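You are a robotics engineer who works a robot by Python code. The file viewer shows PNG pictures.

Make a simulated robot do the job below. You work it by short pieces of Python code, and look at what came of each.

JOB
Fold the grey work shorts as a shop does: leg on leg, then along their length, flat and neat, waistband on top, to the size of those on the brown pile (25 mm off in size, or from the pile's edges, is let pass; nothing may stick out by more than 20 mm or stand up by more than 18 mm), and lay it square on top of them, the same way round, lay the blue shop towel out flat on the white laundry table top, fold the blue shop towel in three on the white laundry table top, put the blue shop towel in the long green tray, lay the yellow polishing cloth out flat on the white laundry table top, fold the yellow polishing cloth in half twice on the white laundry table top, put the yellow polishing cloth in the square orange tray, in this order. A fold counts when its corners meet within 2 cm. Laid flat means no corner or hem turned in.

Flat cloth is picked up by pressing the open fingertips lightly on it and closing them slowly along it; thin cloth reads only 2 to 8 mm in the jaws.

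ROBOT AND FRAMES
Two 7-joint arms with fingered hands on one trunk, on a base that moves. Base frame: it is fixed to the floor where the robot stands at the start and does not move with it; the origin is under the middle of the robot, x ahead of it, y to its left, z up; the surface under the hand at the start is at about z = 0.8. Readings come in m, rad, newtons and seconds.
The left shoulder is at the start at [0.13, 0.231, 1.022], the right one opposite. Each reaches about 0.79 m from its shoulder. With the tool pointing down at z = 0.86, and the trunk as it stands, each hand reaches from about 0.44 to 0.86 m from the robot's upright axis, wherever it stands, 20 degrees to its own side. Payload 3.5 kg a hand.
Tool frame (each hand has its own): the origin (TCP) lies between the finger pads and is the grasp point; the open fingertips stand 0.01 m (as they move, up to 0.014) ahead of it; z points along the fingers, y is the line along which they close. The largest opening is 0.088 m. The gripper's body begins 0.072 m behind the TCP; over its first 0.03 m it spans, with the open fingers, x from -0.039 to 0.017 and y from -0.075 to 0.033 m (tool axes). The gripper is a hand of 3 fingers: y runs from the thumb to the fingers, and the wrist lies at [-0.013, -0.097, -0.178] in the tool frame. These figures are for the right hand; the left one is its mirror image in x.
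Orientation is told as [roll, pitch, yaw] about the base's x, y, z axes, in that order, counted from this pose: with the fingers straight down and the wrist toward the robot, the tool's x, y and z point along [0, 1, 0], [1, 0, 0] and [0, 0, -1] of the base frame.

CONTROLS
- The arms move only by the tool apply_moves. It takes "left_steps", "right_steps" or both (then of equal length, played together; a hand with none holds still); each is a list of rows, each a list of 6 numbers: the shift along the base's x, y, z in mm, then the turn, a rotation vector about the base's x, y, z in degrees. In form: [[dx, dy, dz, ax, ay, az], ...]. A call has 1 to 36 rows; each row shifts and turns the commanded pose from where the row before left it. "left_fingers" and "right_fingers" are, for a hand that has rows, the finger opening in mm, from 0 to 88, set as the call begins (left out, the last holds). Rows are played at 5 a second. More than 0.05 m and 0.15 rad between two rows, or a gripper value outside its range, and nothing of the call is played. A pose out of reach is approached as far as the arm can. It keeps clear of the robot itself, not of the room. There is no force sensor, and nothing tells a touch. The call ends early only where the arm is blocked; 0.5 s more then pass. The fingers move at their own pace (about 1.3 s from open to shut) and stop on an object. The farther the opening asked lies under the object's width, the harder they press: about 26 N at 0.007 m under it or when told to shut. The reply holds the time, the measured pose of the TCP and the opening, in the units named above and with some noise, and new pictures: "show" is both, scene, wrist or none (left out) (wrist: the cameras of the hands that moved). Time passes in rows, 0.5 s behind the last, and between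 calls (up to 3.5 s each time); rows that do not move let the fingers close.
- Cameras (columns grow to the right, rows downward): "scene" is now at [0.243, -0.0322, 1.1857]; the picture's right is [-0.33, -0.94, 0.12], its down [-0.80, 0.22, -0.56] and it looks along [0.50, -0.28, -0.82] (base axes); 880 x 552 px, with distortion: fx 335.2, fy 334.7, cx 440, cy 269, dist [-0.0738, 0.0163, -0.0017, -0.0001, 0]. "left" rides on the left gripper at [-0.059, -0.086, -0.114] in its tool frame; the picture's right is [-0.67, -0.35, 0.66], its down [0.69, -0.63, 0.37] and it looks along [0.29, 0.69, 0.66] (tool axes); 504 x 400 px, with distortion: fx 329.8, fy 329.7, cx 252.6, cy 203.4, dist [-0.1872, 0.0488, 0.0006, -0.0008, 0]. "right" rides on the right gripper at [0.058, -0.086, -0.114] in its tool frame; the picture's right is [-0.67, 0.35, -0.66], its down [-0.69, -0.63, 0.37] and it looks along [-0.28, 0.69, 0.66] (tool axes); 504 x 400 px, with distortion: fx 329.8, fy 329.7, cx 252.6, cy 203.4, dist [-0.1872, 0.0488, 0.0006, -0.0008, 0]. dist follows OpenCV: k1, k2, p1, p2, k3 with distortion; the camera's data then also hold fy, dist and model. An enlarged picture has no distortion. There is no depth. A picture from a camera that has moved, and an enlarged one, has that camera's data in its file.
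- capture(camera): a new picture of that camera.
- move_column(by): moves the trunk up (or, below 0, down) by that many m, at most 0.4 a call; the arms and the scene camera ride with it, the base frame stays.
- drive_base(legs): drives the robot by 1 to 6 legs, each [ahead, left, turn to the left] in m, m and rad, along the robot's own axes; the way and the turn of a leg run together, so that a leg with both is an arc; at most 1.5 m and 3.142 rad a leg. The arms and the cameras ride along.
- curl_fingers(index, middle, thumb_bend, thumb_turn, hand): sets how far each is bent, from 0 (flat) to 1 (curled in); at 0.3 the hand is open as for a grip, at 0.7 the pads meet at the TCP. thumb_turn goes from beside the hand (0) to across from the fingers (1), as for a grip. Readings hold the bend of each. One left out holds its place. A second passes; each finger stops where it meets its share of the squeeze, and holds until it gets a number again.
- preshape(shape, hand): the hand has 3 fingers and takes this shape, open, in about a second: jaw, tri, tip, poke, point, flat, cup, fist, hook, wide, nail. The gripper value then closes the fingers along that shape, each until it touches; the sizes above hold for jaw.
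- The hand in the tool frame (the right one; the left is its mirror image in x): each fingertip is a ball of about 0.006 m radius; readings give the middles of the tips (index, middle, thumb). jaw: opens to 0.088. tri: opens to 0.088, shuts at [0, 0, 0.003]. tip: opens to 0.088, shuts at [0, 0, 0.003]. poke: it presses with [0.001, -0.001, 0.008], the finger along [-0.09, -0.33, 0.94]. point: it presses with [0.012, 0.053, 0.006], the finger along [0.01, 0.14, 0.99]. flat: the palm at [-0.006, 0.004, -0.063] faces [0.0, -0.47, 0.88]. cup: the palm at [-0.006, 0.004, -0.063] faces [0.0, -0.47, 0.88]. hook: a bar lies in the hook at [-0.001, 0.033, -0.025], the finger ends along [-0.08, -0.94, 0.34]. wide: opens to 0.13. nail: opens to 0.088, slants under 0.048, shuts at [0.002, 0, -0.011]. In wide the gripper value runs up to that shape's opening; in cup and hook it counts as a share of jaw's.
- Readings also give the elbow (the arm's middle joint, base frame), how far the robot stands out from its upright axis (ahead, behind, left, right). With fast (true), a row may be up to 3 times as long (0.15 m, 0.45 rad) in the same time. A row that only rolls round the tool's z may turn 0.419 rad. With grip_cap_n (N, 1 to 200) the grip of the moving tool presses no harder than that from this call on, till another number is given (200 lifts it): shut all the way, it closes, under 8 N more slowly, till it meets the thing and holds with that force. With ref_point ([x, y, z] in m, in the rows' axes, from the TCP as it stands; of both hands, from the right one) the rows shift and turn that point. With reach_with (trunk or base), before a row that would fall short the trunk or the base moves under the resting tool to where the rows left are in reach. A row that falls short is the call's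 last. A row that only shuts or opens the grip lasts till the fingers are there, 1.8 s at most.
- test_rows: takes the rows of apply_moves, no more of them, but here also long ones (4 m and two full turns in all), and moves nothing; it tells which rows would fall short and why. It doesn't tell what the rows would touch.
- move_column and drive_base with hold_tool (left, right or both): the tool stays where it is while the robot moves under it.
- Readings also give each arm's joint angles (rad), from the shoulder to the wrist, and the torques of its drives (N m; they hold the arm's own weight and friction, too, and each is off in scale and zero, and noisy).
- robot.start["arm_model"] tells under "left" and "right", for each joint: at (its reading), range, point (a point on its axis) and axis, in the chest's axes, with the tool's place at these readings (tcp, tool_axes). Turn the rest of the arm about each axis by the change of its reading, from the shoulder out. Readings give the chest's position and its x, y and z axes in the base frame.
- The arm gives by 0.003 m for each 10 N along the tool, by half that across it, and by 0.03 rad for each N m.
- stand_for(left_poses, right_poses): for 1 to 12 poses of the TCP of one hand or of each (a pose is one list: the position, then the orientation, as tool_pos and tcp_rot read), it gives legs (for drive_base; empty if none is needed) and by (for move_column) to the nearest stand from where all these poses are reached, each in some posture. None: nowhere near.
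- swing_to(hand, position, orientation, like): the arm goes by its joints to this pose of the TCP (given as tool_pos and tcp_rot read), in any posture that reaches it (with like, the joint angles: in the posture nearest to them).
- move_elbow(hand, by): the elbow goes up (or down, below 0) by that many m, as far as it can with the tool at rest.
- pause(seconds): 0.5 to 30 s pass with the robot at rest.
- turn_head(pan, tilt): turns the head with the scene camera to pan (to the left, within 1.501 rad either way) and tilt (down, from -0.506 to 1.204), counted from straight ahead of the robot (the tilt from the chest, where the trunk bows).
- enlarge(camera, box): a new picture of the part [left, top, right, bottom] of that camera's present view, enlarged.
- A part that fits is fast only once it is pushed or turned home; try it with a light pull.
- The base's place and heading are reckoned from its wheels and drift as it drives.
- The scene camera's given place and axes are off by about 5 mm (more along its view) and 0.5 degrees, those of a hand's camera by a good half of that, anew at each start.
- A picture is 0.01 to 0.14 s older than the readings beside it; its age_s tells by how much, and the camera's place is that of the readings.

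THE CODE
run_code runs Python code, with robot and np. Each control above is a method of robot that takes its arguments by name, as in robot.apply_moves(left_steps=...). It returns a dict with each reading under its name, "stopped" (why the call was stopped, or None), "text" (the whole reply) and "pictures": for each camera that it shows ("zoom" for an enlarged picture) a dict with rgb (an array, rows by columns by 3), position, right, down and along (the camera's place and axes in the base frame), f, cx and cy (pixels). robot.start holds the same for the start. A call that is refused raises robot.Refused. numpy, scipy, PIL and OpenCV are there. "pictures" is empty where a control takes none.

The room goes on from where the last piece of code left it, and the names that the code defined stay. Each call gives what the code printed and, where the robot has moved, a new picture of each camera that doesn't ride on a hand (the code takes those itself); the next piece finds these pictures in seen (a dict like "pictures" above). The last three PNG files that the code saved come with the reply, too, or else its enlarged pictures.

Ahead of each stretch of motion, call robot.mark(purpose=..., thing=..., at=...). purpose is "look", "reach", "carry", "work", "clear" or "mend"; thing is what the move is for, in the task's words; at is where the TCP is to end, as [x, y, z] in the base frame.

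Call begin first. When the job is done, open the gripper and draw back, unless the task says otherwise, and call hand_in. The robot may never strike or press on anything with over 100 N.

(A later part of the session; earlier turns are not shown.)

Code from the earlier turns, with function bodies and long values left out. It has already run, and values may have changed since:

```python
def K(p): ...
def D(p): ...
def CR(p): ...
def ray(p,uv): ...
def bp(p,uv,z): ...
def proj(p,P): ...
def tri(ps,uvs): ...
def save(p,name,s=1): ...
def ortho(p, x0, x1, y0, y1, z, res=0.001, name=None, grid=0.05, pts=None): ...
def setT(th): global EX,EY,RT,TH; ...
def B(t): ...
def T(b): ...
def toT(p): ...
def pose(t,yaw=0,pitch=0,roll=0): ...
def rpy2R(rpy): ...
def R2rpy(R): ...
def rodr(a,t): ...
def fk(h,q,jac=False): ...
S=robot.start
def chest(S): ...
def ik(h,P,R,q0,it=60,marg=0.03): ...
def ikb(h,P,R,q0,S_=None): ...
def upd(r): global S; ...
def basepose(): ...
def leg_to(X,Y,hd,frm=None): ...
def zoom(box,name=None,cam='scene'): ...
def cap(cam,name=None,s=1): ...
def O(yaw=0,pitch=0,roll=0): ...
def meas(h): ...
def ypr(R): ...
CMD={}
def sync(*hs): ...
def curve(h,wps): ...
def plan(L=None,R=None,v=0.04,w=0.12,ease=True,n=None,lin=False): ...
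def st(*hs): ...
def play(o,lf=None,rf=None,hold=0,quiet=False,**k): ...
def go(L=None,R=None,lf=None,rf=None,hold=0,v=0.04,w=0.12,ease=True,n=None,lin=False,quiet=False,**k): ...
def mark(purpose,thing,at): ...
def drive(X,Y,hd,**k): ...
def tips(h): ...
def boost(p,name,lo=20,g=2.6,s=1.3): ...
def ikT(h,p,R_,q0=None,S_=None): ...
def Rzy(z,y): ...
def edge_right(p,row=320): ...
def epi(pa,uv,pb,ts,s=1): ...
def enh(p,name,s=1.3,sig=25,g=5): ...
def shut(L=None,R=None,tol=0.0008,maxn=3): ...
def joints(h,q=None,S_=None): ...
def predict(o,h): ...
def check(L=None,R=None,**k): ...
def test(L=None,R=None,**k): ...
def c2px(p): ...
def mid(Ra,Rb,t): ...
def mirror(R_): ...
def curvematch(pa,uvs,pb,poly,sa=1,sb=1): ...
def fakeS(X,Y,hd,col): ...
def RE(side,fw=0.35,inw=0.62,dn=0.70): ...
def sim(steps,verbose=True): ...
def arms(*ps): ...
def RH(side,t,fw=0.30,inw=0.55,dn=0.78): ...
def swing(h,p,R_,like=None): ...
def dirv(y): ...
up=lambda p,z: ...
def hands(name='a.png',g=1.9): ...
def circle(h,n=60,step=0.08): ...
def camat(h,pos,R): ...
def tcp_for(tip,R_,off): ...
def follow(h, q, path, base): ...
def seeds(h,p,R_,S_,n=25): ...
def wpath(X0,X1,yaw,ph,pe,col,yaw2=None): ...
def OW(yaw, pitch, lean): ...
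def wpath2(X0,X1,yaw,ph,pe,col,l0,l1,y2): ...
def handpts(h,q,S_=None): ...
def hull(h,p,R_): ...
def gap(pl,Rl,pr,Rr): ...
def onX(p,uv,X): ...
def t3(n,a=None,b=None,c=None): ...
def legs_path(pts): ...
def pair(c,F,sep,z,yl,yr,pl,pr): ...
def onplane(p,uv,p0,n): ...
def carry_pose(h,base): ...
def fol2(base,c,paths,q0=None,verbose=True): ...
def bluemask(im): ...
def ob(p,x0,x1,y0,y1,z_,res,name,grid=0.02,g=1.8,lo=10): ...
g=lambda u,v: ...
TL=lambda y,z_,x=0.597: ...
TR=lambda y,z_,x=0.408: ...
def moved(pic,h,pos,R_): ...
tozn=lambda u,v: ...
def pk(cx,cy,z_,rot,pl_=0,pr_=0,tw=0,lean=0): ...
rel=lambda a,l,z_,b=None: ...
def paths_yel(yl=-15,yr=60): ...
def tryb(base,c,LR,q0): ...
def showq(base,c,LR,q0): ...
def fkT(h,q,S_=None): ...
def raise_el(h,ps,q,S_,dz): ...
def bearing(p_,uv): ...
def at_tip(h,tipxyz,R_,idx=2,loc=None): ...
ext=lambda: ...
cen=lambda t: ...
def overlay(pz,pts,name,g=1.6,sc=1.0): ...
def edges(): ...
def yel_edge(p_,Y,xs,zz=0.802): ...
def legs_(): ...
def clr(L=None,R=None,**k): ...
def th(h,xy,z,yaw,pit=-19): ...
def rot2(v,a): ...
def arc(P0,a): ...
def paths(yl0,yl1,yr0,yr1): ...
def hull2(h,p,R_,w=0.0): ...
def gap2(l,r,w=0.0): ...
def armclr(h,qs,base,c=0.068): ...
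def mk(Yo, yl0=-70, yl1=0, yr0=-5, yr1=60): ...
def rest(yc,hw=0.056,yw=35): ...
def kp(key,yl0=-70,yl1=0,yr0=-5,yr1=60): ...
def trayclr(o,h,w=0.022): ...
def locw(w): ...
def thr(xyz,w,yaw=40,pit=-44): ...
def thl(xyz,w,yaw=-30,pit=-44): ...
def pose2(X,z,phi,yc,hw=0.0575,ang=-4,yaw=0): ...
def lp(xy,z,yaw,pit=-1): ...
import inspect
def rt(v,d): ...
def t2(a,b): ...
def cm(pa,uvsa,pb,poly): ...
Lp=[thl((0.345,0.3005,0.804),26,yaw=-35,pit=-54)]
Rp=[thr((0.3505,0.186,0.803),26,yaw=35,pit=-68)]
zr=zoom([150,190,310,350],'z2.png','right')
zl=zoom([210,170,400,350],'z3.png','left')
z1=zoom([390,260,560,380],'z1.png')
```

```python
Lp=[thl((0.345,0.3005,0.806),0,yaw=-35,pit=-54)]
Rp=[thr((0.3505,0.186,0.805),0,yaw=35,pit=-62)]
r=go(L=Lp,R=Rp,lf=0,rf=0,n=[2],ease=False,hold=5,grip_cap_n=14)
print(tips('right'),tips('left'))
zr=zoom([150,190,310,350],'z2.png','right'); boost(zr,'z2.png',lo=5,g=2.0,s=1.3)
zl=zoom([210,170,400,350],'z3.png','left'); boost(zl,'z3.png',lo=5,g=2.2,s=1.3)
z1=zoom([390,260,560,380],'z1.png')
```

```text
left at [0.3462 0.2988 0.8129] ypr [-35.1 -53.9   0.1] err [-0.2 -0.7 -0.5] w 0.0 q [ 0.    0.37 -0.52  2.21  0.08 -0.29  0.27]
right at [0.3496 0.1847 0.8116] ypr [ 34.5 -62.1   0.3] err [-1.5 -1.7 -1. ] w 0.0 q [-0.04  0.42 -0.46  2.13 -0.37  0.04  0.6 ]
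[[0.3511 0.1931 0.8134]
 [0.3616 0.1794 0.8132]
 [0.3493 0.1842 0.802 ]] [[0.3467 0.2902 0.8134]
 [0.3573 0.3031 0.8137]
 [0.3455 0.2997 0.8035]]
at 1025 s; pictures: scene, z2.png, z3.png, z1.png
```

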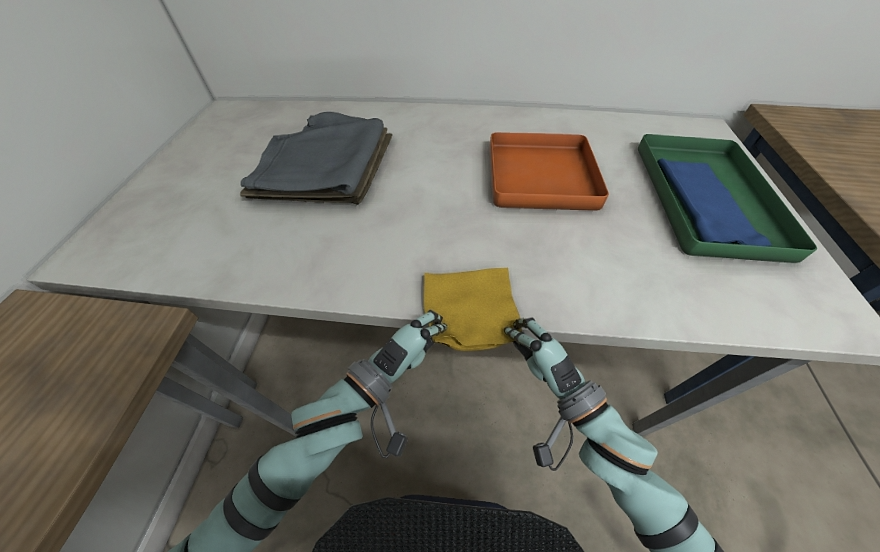

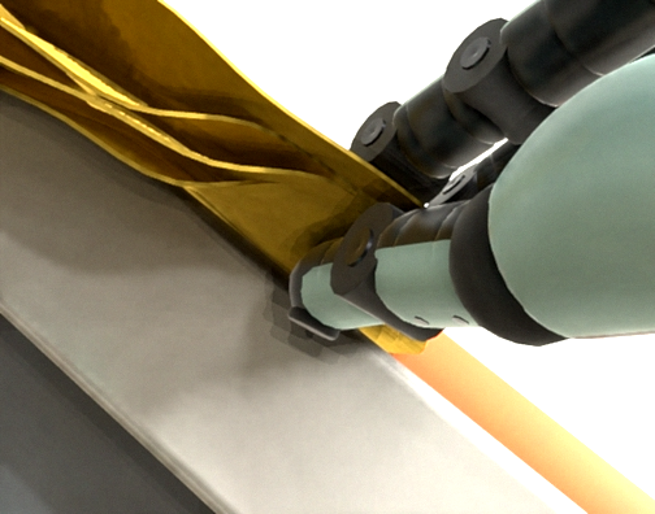

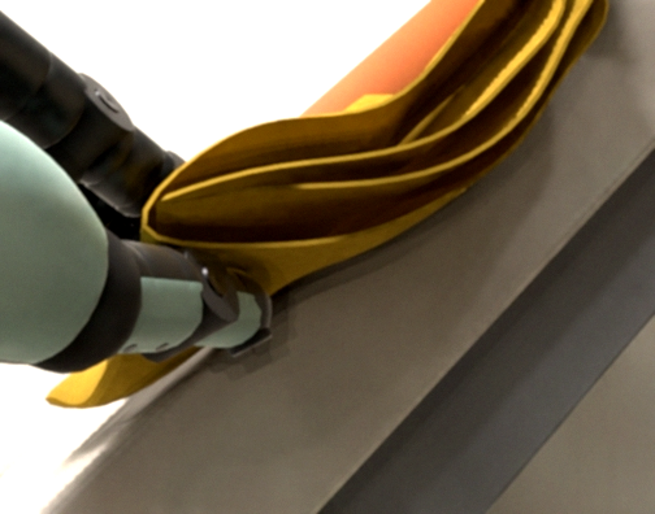

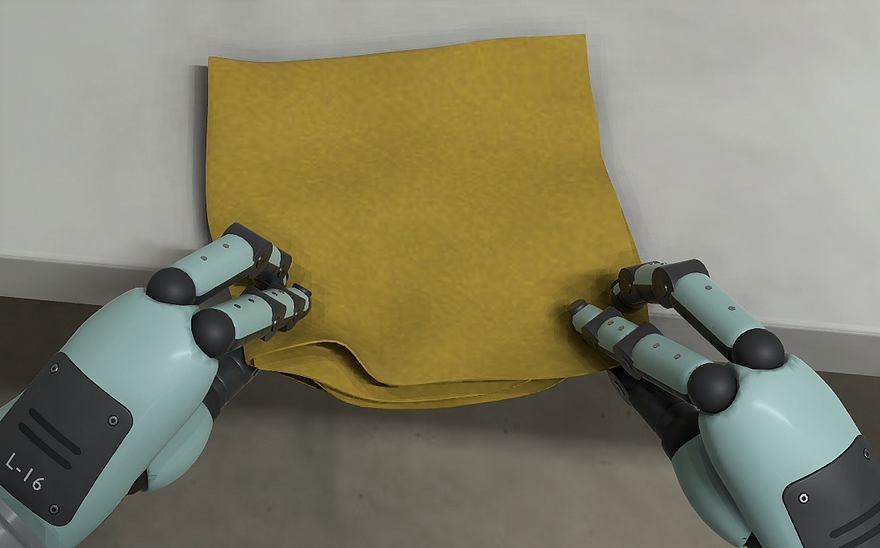

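```python
H=hull2('right',np.zeros(3),np.eye(3),0.022); print(H.shape); print(np.round(H[:60],3))
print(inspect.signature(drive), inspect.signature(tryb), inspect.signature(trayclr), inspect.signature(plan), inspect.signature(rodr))
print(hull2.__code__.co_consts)
print(basepose(), {k:S[k] for k in S if k not in('text','pictures')}.keys())
```

```text
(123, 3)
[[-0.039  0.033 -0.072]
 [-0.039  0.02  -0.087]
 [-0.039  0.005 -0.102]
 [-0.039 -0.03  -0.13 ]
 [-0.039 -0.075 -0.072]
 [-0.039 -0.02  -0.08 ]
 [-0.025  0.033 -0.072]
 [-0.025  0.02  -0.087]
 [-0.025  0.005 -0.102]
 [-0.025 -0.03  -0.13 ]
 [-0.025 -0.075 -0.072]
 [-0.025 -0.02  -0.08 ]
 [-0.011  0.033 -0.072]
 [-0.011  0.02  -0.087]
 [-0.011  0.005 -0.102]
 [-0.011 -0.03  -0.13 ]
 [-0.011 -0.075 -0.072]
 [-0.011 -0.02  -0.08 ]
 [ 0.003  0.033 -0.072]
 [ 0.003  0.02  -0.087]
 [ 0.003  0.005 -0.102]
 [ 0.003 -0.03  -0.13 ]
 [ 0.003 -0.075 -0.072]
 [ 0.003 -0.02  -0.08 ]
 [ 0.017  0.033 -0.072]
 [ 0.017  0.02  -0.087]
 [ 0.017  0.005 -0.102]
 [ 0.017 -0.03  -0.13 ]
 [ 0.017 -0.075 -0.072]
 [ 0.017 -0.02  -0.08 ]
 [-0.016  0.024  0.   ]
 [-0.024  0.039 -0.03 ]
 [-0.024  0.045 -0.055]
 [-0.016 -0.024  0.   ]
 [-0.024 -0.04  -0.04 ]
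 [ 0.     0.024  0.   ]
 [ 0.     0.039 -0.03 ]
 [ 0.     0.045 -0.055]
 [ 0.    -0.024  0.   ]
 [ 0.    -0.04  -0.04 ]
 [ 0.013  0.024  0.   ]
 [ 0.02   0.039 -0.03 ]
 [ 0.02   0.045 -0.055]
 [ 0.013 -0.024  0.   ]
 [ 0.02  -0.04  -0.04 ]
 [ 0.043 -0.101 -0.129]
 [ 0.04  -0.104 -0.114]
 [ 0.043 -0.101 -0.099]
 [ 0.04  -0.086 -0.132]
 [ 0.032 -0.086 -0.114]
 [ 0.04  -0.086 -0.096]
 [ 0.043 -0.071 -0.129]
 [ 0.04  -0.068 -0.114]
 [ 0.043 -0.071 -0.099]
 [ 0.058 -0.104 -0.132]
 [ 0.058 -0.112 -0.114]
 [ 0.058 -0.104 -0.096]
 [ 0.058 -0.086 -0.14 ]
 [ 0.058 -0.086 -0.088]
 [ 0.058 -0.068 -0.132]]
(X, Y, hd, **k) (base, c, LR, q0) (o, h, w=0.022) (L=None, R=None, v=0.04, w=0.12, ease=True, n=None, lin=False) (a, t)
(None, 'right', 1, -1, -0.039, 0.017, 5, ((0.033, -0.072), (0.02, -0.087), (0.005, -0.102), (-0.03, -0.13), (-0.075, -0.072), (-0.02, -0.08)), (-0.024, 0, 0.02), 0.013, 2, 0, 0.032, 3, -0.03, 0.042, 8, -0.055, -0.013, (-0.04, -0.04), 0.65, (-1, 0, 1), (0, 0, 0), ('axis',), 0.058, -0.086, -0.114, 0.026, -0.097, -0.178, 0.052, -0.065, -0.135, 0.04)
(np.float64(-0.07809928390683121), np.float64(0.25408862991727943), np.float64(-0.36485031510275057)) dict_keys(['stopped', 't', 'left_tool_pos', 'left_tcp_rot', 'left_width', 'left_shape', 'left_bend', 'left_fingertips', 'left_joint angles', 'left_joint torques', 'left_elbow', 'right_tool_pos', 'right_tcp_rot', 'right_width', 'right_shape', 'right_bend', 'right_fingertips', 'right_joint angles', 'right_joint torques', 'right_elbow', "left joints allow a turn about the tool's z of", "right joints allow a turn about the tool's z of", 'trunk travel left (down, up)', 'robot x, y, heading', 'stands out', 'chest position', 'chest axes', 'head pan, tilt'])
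at 1025 s; pictures: none, as the robot has not moved
```

```python
pL0,RL0=CMD['left']; pR0,RR0=CMD['right']
def Ry(d):
    d=np.radians(d); return np.array([[np.cos(d),0,np.sin(d)],[0,1,0],[-np.sin(d),0,np.cos(d)]])
print(np.round(Ry(43)@RR0,3)); print(np.round(Ry(36)@RL0,3))
yc=0.5*(pL0[1]+pR0[1]); print(pL0,pR0,yc)
def both(X,z,f,yc=yc,d=0.117,hd=0.0):
    Rz_=np.array([[np.cos(np.radians(hd)),-np.sin(np.radians(hd)),0],[np.sin(np.radians(hd)),np.cos(np.radians(hd)),0],[0,0,1]])
    c=np.array([X,yc,z])
    return (c+Rz_@np.array([-0.002,d/2,0]),Rz_@Ry(36*f)@RL0),(c+Rz_@np.array([0.002,-d/2,0]),Rz_@Ry(43*f)@RR0)
W=[both(*a) for a in ((0.352,0.835,0.1),(0.368,0.872,0.35),(0.398,0.912,0.65),(0.44,0.945,0.9),(0.485,0.975,1.0),(0.53,1.0,1.0))]
Lp=[w[0] for w in W]; Rp=[w[1] for w in W]
test(Lp,Rp); print(clr(Lp,Rp))
```

```text
[[-0.419  0.883  0.209]
 [ 0.819  0.269  0.506]
 [ 0.391  0.383 -0.837]]
[[ 0.464  0.865  0.191]
 [ 0.819 -0.337 -0.464]
 [-0.337  0.371 -0.865]]
[0.3464 0.2995 0.8134] [0.351  0.1864 0.8126] 0.24294887592078082
10 rows: every row is in reach
{'left': 0.127, 'right': 0.13, 'gap': 0.05}
{'left': 0.127, 'right': 0.13, 'gap': 0.05}
at 1025 s; pictures: scene
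```

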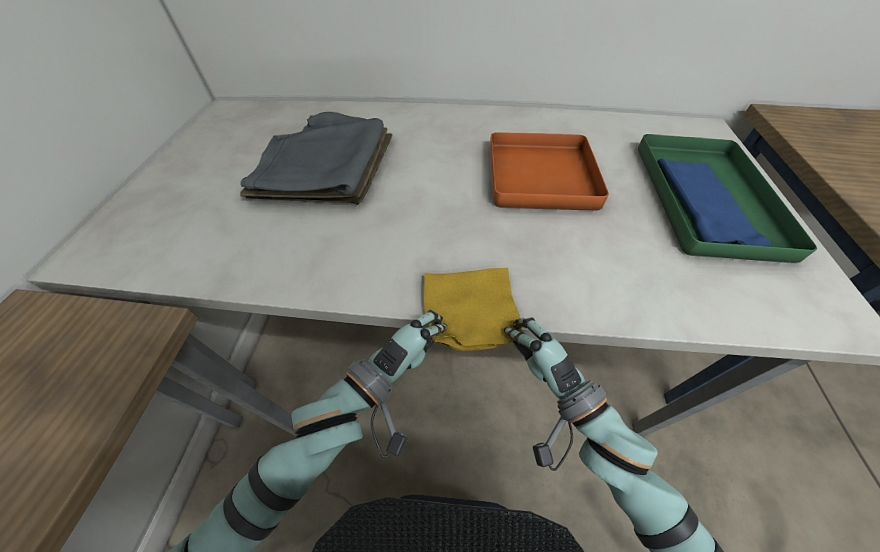

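```python
mark('carry','yellow polishing cloth',(0.72,0.048,0.828))
r=go(L=Lp,R=Rp,v=0.016,hold=1)
z1=zoom([380,120,600,320],'z1.png')
cr=cap('right','cr.png'); cl=cap('left','cl.png')
```

```text
left at [0.5281 0.2995 1.0003] ypr [-21.7 -21.9 -21. ] err [ 0.1 -2.   0.3] w 0.0 q [ 1.04  0.39 -0.18  1.83  1.2  -1.61  0.92]
right at [0.5321 0.1843 0.9988] ypr [ 16.8 -22.6  24.9] err [ 0.1 -0.2 -1.2] w 0.0 q [ 1.11  0.81 -0.49  1.85  1.24 -1.18  1.1 ]
at 1029 s; pictures: scene, z1.png, cr.png, cl.png
```

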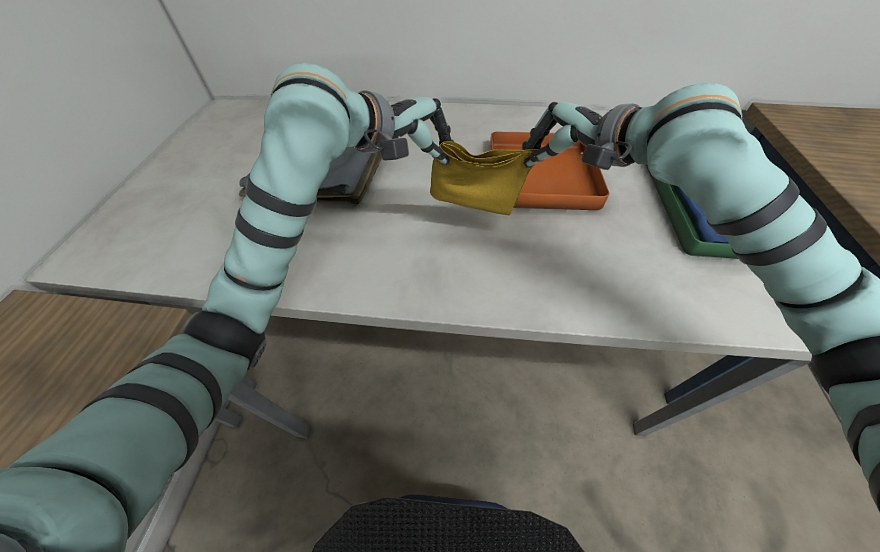

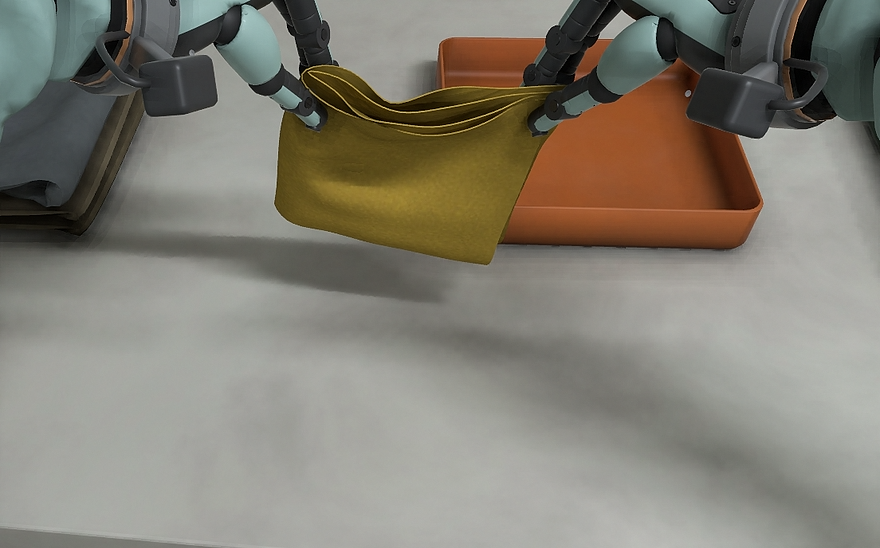

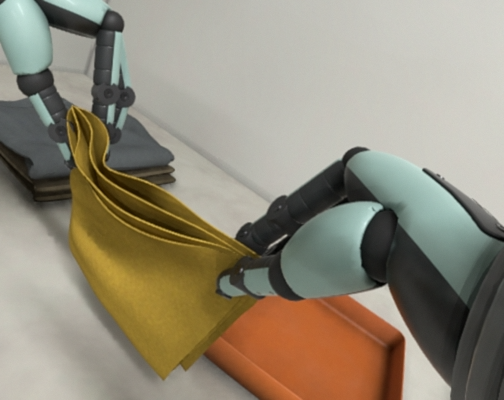

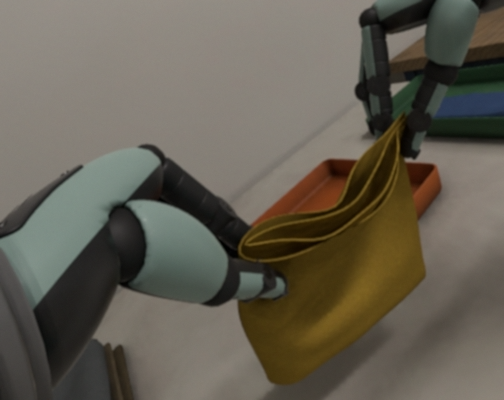

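```python
print(tri([z1,cr,cl],[(489,264),(164,379),(425,275)]))
print(tri([z1,cl],[(277,208),(272,383)]), tri([z1,cr],[(277,208),(70,243)]))
print(S['stands out'], S['left_elbow'], S['right_elbow'])
```

```text
(array([0.5388, 0.1931, 0.879 ]), [2.9938112768814094, 0.975811309193656, 1.740082718932805])
(array([0.5719, 0.3324, 0.8868]), [0.5925499369044563, 0.55103309386714]) (array([0.5617, 0.3305, 0.8909]), [5.331149742295242, 4.0426023699310445])
[0.647, 0.262, 0.362, 0.472] [0.6127, 0.0404, 0.9141] [-0.0025, -0.2829, 0.9778]
at 1029 s; pictures: none, as the robot has not moved
```

```python
r=drive(0.06,0.104,0)
print(basepose()); st(); print(CMD['left'][0],CMD['right'][0])
p=cap('scene','p.png')
```

```text
base [0.06  0.105 0.036]
(np.float64(0.060372127067966457), np.float64(0.10467213704367229), np.float64(0.03622014148883244))
left at [0.6684 0.1556 0.9984] ypr [-21.1 -21.9 -21.4] err [0. 0. 0.] w 0.0 q [ 1.03  0.39 -0.17  1.83  1.2  -1.61  0.92]
right at [0.6727 0.0399 0.9999] ypr [ 17.2 -22.5  24.7] err [0. 0. 0.] w 0.0 q [ 1.11  0.81 -0.49  1.86  1.24 -1.18  1.1 ]
[0.6684 0.1556 0.9984] [0.6727 0.0399 0.9999]
at 1032 s; pictures: scene, p.png
```

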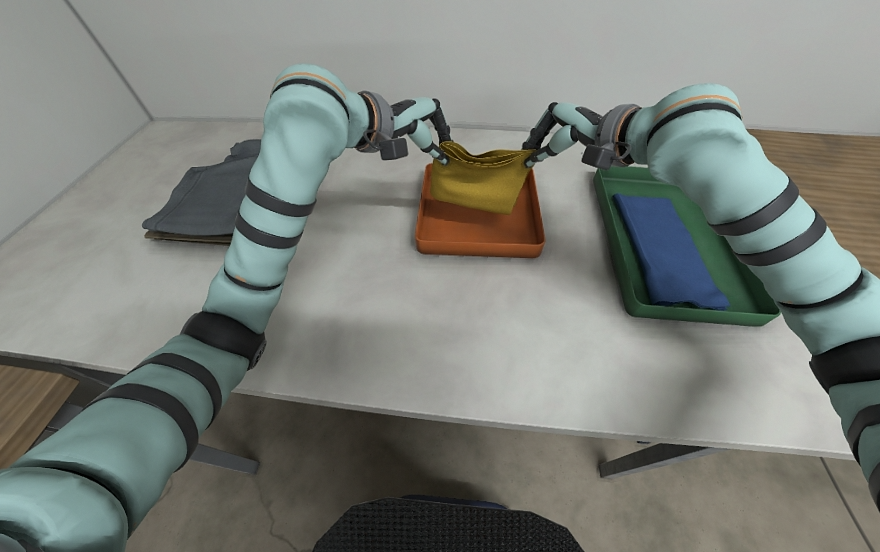

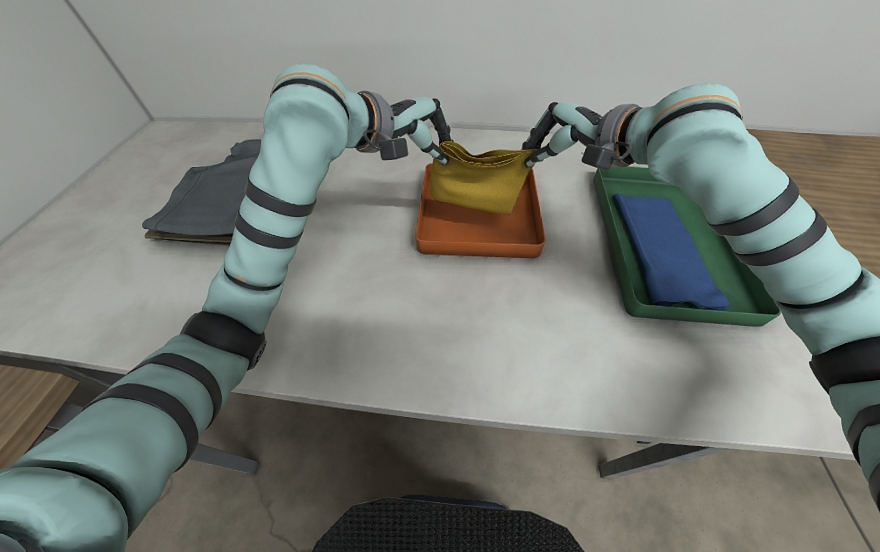

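```python
z1=zoom([395,130,575,270],'z1.png')
cr=cap('right','cr.png'); cl=cap('left','cl.png')
ob(p,0.6,0.92,-0.05,0.27,0.84,0.0005,'o.png')
```

```text
at 1032 s; pictures: cr.png, cl.png, o.png
```

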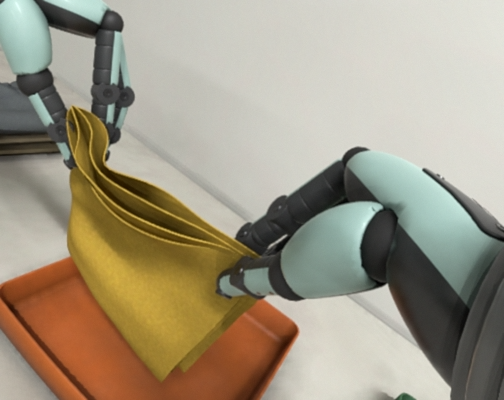

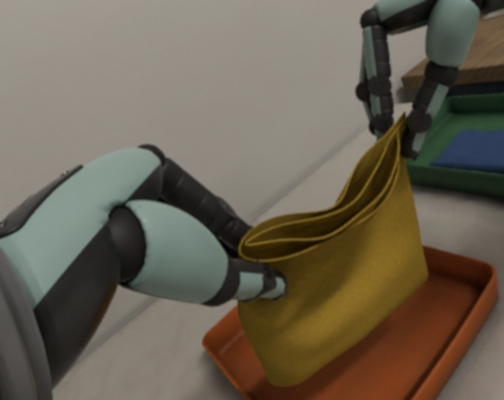

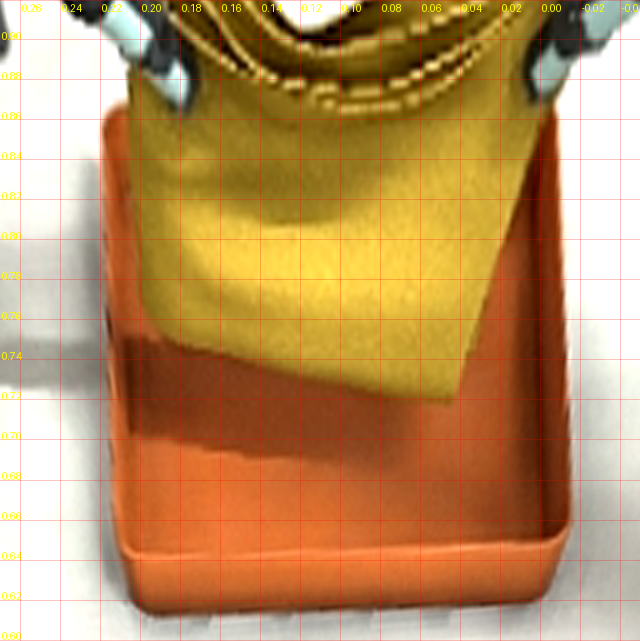

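```python
W=[both(0.73,0.998,1.0,yc=0.094,hd=2),both(0.785,0.978,1.0,yc=0.088,hd=4),both(0.802,0.948,0.95,yc=0.087,hd=4),both(0.799,0.928,0.9,yc=0.087,hd=4),both(0.788,0.915,0.9,yc=0.089,hd=3)]
Lp=[w[0] for w in W]; Rp=[w[1] for w in W]
W2=[both(0.766,0.895,0.9,yc=0.093,hd=1),both(0.743,0.868,0.95,yc=0.099,hd=-1),both(0.725,0.846,1.05,yc=0.103,hd=-2),both(0.715,0.832,1.12,yc=0.105,hd=-3)]
test(Lp+[w[0] for w in W2],Rp+[w[1] for w in W2]); print(clr(Lp+[w[0] for w in W2],Rp+[w[1] for w in W2]))
TH=np.array([[x,y,z] for x in (-0.010,0.010) for y,z in ((-0.024,0.003),(-0.035,-0.015),(-0.043,-0.028),(-0.05,-0.04),(-0.054,-0.06),(-0.062,-0.075),(-0.075,-0.09))]+[[x,y,z] for x in (-0.024,0.02) for y,z in ((0.024,0),(0.039,-0.03),(0.045,-0.055),(-0.02,-0.06),(-0.03,-0.08))]+[[-0.039,-0.075,-0.1],[-0.039,0.02,-0.08]])
def rimclr(h,pose):
    P=TH.copy()
    if h=='left': P[:,0]*=-1
    Q=pose[0]+P@pose[1].T
    c=np.array([0.758,0.101]); q=np.array([rt(x[:2]-c,-1.8) for x in Q])
    dh=np.maximum(0,np.abs(np.abs(q).max(1)-0.112)-0.004); dz=np.maximum(0,Q[:,2]-0.842)
    d=np.hypot(dh,dz); i=d.argmin(); return round(d[i],4),P[i]
for w in W2: print(rimclr('left',w[0]),rimclr('right',w[1]))
```

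```text
9 rows: every row is in reach
{'left': 0.073, 'right': 0.102, 'gap': 0.053}
{'left': 0.073, 'right': 0.102, 'gap': 0.053}
(np.float64(0.0566), array([ 0.01 , -0.024,  0.003])) (np.float64(0.0459), array([-0.01 , -0.024,  0.003]))
(np.float64(0.0314), array([ 0.01 , -0.035, -0.015])) (np.float64(0.0315), array([-0.01 , -0.035, -0.015]))
(np.float64(0.0131), array([ 0.01 , -0.043, -0.028])) (np.float64(0.0213), array([-0.01, -0.05, -0.04]))
(np.float64(0.0055), array([ 0.01 , -0.043, -0.028])) (np.float64(0.0126), array([-0.01, -0.05, -0.04]))
at 1032 s; pictures: scene
```

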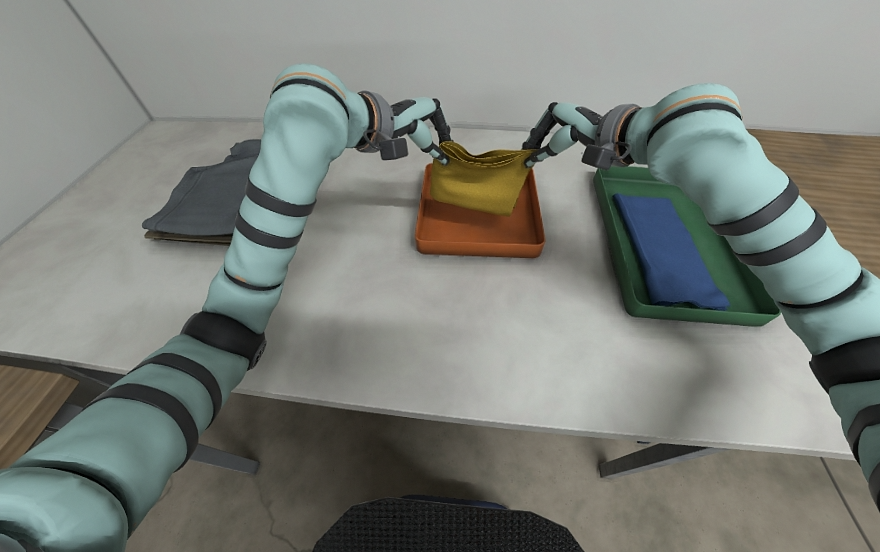

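```python
mark('carry','yellow polishing cloth',(0.717,0.044,0.832))
r=go(L=Lp,R=Rp,v=[0.022,0.02,0.014,0.011,0.009],hold=0)
z1=zoom([395,120,575,270],'z1.png')
cr=cap('right','cr.png'); cl=cap('left','cl.png')
```

```text
left at [0.782  0.1479 0.9163] ypr [-18.5 -25.2 -20. ] err [-0.9  0.6  1.3] w 0.0 q [ 1.11  0.3  -0.21  1.27  0.99 -1.07  0.45]
right at [0.7924 0.0296 0.9155] ypr [ 20.7 -26.8  23.8] err [-0.7 -1.1  0.5] w 0.0 q [ 1.16  0.57 -0.48  1.18  1.4  -0.8   0.28]
at 1036 s; pictures: scene, z1.png, cr.png, cl.png
```

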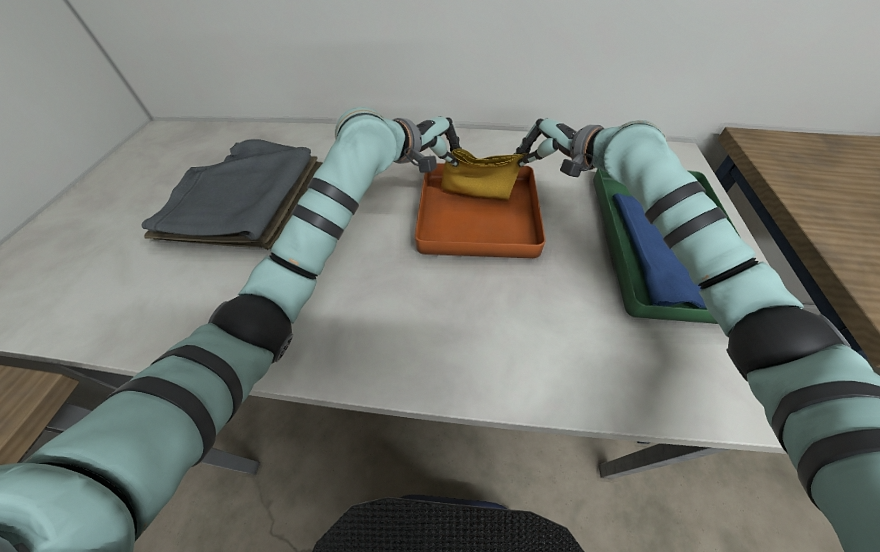

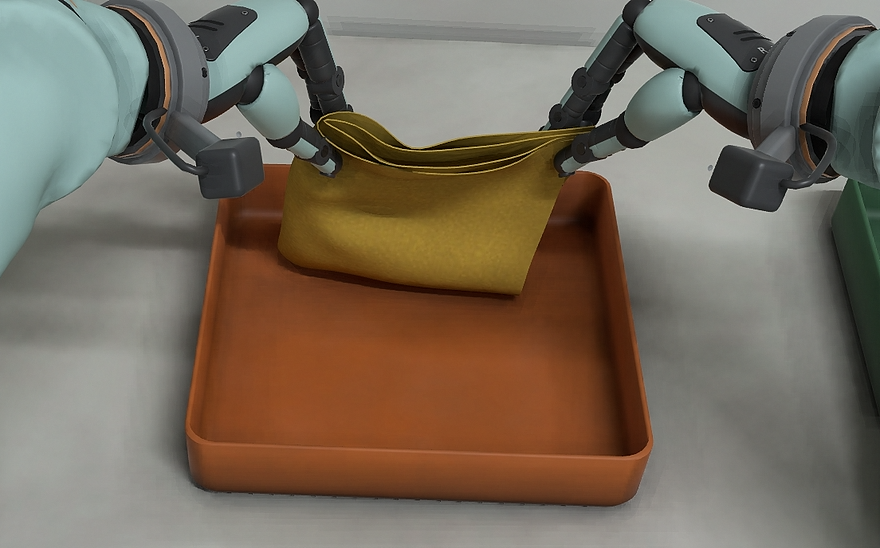

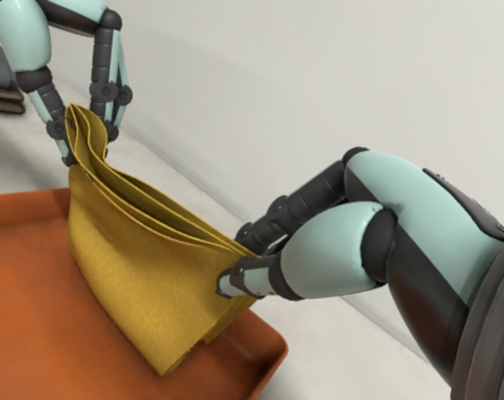

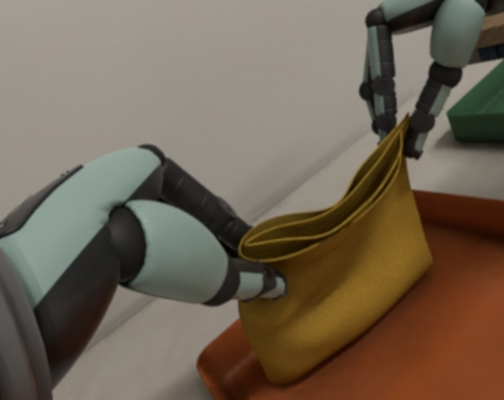

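```python
zr=zoom([120,260,280,392],'z2.png','right'); boost(zr,'z2.png',lo=5,g=1.6,s=1.5)
print(tri([z1,cr,cl],[(521,294),(163,377),(432,262)]))
print([np.round(bp(cr,(207,344),z),4) for z in (0.806,0.815)])
print([np.round(bp(z1,uv,0.806),4) for uv in ((521,294),(400,286),(295,266))])
```

```text
(array([0.799 , 0.0374, 0.8093]), [2.80735346763526, 1.6774104847102582, 2.0760399368732765])
[array([0.8498, 0.0372, 0.806 ]), array([0.8407, 0.0348, 0.815 ])]
[array([0.8019, 0.0384, 0.806 ]), array([0.8038, 0.1088, 0.806 ]), array([0.8171, 0.1721, 0.806 ])]
at 1036 s; pictures: z2.png
```

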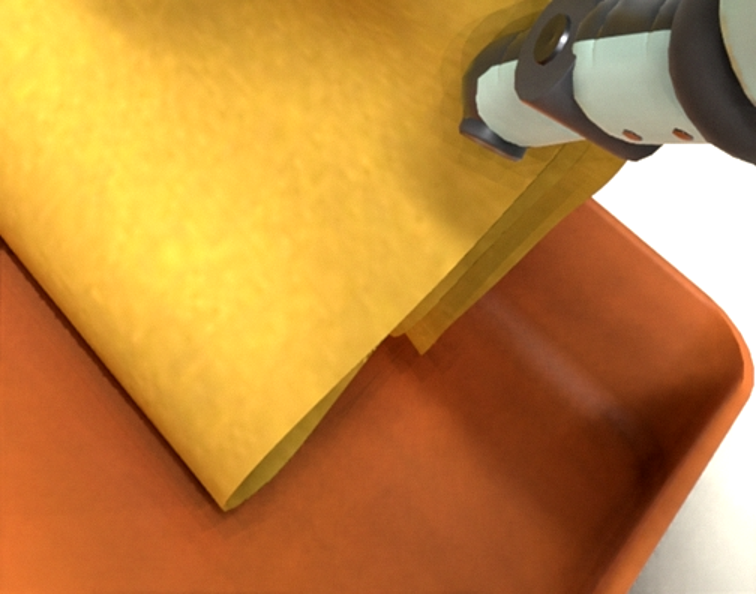

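```python
W=[both(0.795,0.934,0.85,yc=0.089,hd=7),both(0.811,0.935,0.8,yc=0.089,hd=13),both(0.797,0.925,0.8,yc=0.089,hd=10),both(0.779,0.907,0.8,yc=0.091,hd=7),both(0.762,0.886,0.85,yc=0.094,hd=4)]
Lp=[w[0] for w in W]; Rp=[w[1] for w in W]
test(Lp,Rp)
r=go(L=Lp,R=Rp,v=[0.01,0.009,0.008,0.009,0.009],hold=0)
z1=zoom([395,120,575,270],'z1.png')
cr=cap('right','cr.png'); cl=cap('left','cl.png')
zr=zoom([100,220,300,385],'z2.png','right'); boost(zr,'z2.png',lo=5,g=1.6,s=1.5)
```

```text
5 rows: every row is in reach
left at [0.7547 0.1527 0.8878] ypr [-18.1 -26.7 -19.1] err [-1.3  0.5  1.8] w 0.0 q [ 0.98  0.31 -0.24  1.42  0.91 -1.03  0.49]
right at [0.766  0.0343 0.884 ] ypr [ 21.8 -28.8  22.9] err [-2.1 -1.5 -2. ] w 0.0 q [ 1.04  0.58 -0.5   1.32  1.3  -0.72  0.3 ]
at 1040 s; pictures: scene, cr.png, cl.png, z2.png
```

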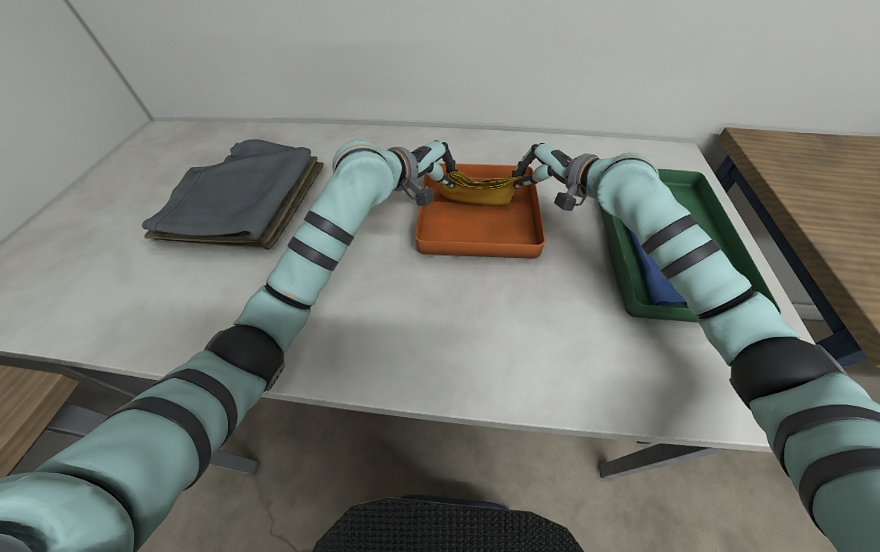

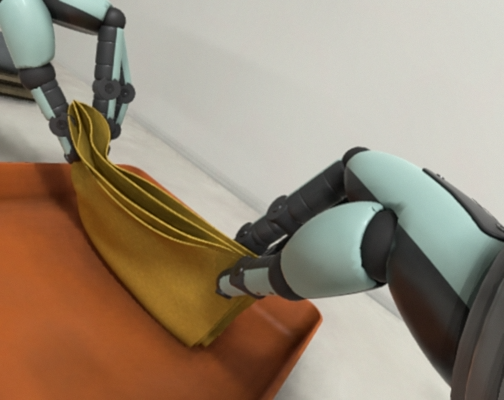

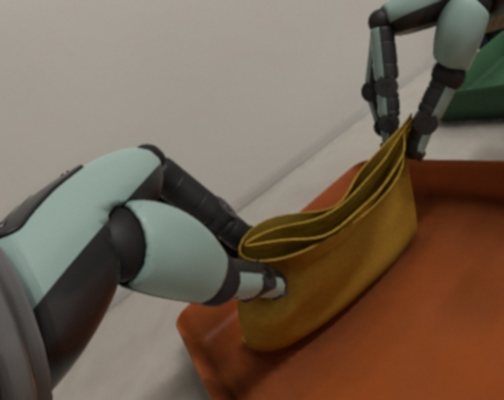

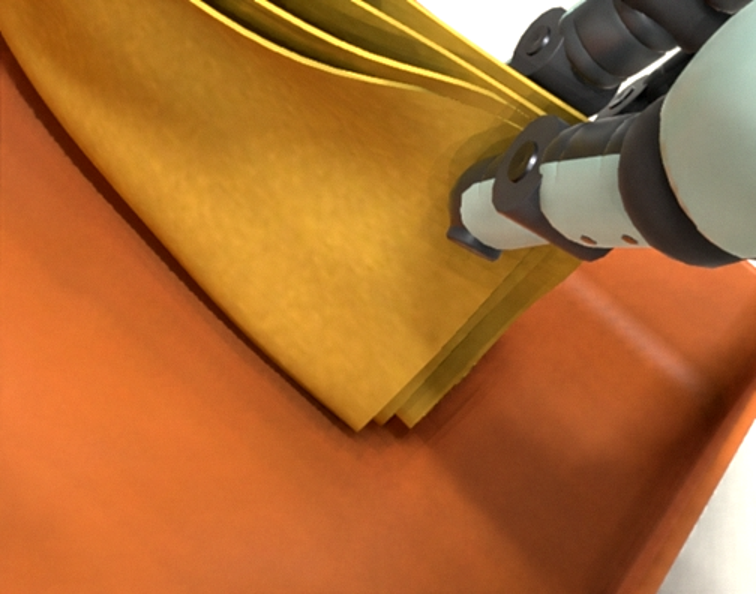

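```python
W2=[both(0.745,0.867,0.92,yc=0.096,hd=2),both(0.728,0.848,1.02,yc=0.098,hd=0),both(0.714,0.834,1.12,yc=0.099,hd=-1)]
for w in W2: print(rimclr('left',w[0]),rimclr('right',w[1]))
Lp=[w[0] for w in W2]; Rp=[w[1] for w in W2]
print(clr(Lp,Rp))
r=go(L=Lp,R=Rp,v=0.008,hold=0)
print(tips('right'),tips('left'))
z1=zoom([395,140,575,270],'z1.png')
cr=cap('right','cr.png'); cl=cap('left','cl.png')
```

```text
(np.float64(0.0336), array([ 0.01 , -0.043, -0.028])) (np.float64(0.0269), array([-0.01 , -0.035, -0.015]))
(np.float64(0.0185), array([ 0.01 , -0.043, -0.028])) (np.float64(0.0176), array([-0.01 , -0.043, -0.028]))
(np.float64(0.0092), array([ 0.01, -0.05, -0.04])) (np.float64(0.0115), array([-0.01, -0.05, -0.04]))
{'left': 0.073, 'right': 0.102, 'gap': 0.054}
{'left': 0.073, 'right': 0.102, 'gap': 0.054}
left at [0.7109 0.159  0.8365] ypr [-21.6 -17.8 -22.9] err [-2.1  1.4  2.5] w 0.0 q [ 0.88  0.33 -0.26  1.46  1.09 -1.15  0.48]
right at [0.7134 0.0409 0.8347] ypr [ 15.5 -17.7  26.6] err [-1.6  0.4  0.7] w 0.0 q [ 0.92  0.58 -0.51  1.51  1.1  -0.9   0.71]
[[0.7159 0.0492 0.8348]
 [0.7218 0.0343 0.8266]
 [0.7061 0.0404 0.8285]] [[0.7142 0.1534 0.8357]
 [0.7193 0.1626 0.8305]
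 [0.7044 0.161  0.8301]]
at 1043 s; pictures: scene, z1.png, cr.png, cl.png
```

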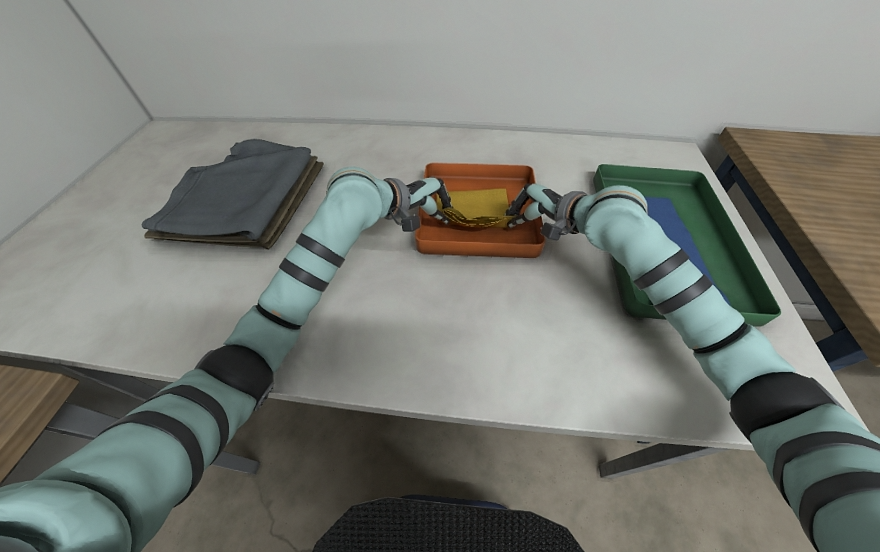

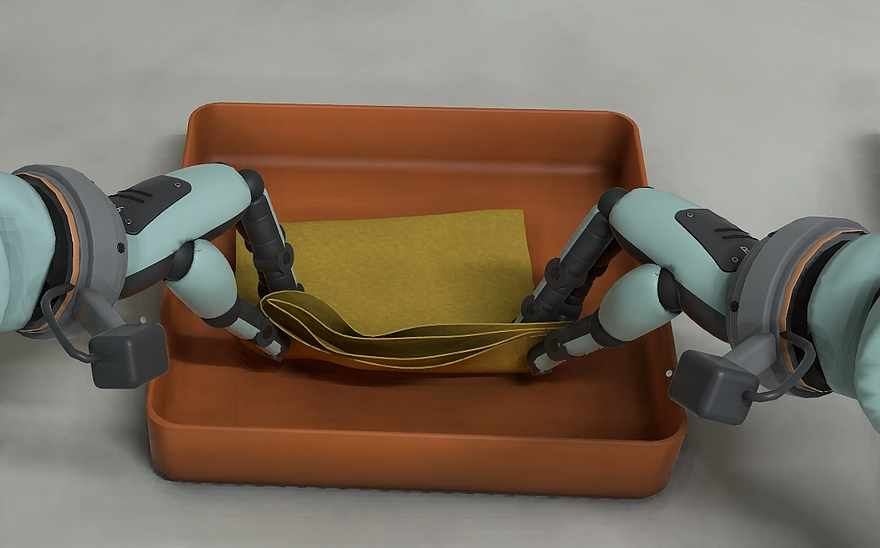

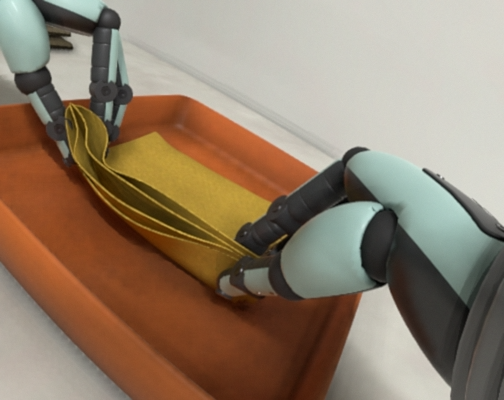

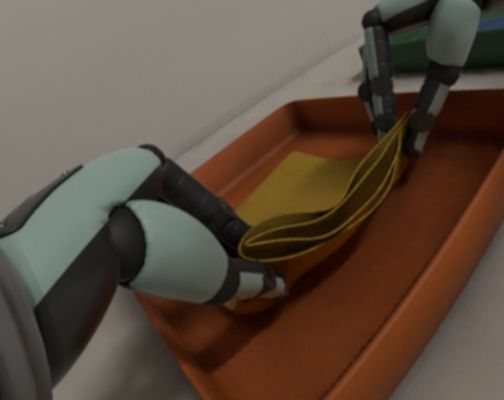

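```python
print([np.round(bp(z1,uv,0.81),4) for uv in ((524,210),(400,219),(290,223))])
print(tri([z1,cl],[(524,210),(296,152)]), bp(cr,(155,132),0.815), bp(cr,(155,132),0.81))
print('rim',[np.round(bp(z1,uv,0.84),4) for uv in ((170,428),(660,443),(210,103),(620,112),(158,340),(672,350))])
print('hem',tri([z1,cr],[(261,303),(70,105)]), tri([z1,cl],[(572,323),(412,115)]))
```

```text
[array([0.8302, 0.0437, 0.81  ]), array([0.8185, 0.1069, 0.81  ]), array([0.8113, 0.1629, 0.81  ])]
(array([0.8251, 0.0441, 0.8133]), [1.4337087573447664, 0.8067602117788185]) [0.807  0.1872 0.815 ] [0.8162 0.1949 0.81  ]
rim [array([0.6399, 0.1999, 0.84  ]), array([ 0.6479, -0.0045,  0.84  ]), array([0.8675, 0.2094, 0.84  ]), array([ 0.8743, -0.0019,  0.84  ]), array([0.6917, 0.2122, 0.84  ]), array([ 0.703 , -0.0139,  0.84  ])]
hem (array([0.7049, 0.167 , 0.854 ]), [1.4845271652819652, 1.1601508331996677]) (array([0.7111, 0.0296, 0.8434]), [3.0833693383380703, 2.2188061424668066])
at 1043 s; pictures: none, as the robot has not moved
```

```python
pL,RL=CMD['left']; pR,RR=CMD['right']
D_=[(-0.001,0.001,0.002),(-0.008,0.011,0.012),(-0.014,0.026,0.028),(-0.018,0.042,0.055)]
Lp=[(pL+np.array(d),RL) for d in D_]; Rp=[(pR+np.array(d)*np.array([1,-1,1]),RR) for d in D_]
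for a,b in zip(Lp,Rp): print(rimclr('left',a),rimclr('right',b))
test(Lp,Rp)
mark('clear','yellow polishing cloth',Rp[-1][0])
r=go(L=Lp,R=Rp,lf=28,rf=28,n=[3,3,3,3],ease=False,hold=1)
z1=zoom([395,140,575,270],'z1.png')
cr=cap('right','cr.png'); cl=cap('left','cl.png')
```

```text
(np.float64(0.0106), array([ 0.01, -0.05, -0.04])) (np.float64(0.012), array([-0.01, -0.05, -0.04]))
(np.float64(0.0109), array([ 0.01 , -0.035, -0.015])) (np.float64(0.0122), array([-0.01 , -0.043, -0.028]))
(np.float64(0.0102), array([ 0.01 , -0.024,  0.003])) (np.float64(0.0125), array([-0.01 , -0.024,  0.003]))
(np.float64(0.0333), array([ 0.01 , -0.024,  0.003])) (np.float64(0.0329), array([-0.01 , -0.024,  0.003]))
2 rows: every row is in reach
left at [0.6938 0.1993 0.8902] ypr [-21.6 -17.8 -22.9] err [-1.3 -0.2  1.2] w 0.0271 q [ 0.88  0.47 -0.21  1.64  1.24 -1.31  0.61]
right at [ 0.6959 -0.0022  0.8891] ypr [ 15.5 -17.7  26.6] err [-1.1 -0.6  0.1] w 0.0292 q [ 0.9   0.74 -0.44  1.68  1.25 -1.02  0.8 ]
at 1061 s; pictures: scene, z1.png, cr.png, cl.png
```

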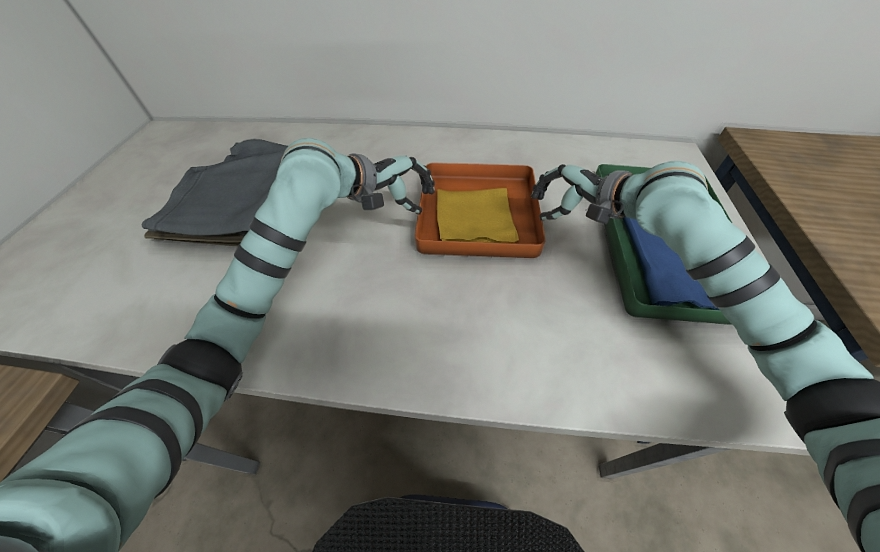

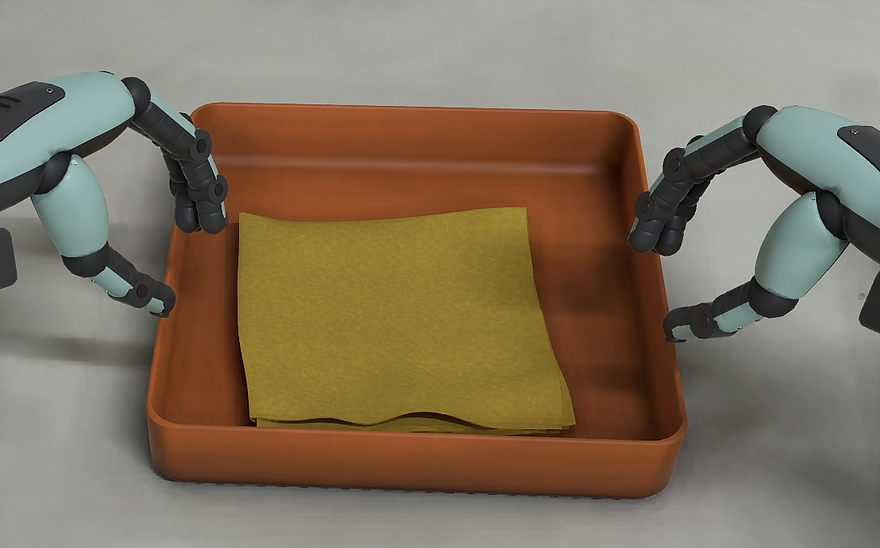

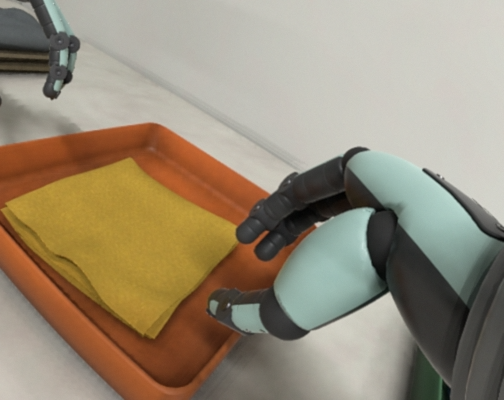

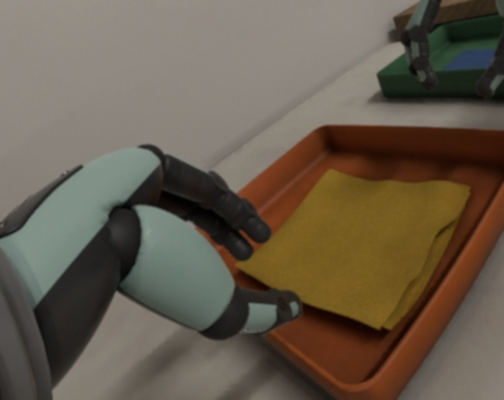

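```python
zr=zoom([105,285,185,349],'z2.png','right'); boost(zr,'z2.png',lo=5,g=1.6,s=1.7)
zs=zoom([495,222,535,252],'z1.png')
zl=zoom([425,160,495,216],'z3.png','left'); boost(zl,'z3.png',lo=5,g=2.2,s=1.5)
```

```text
at 1061 s; pictures: z2.png, z1.png, z3.png
```

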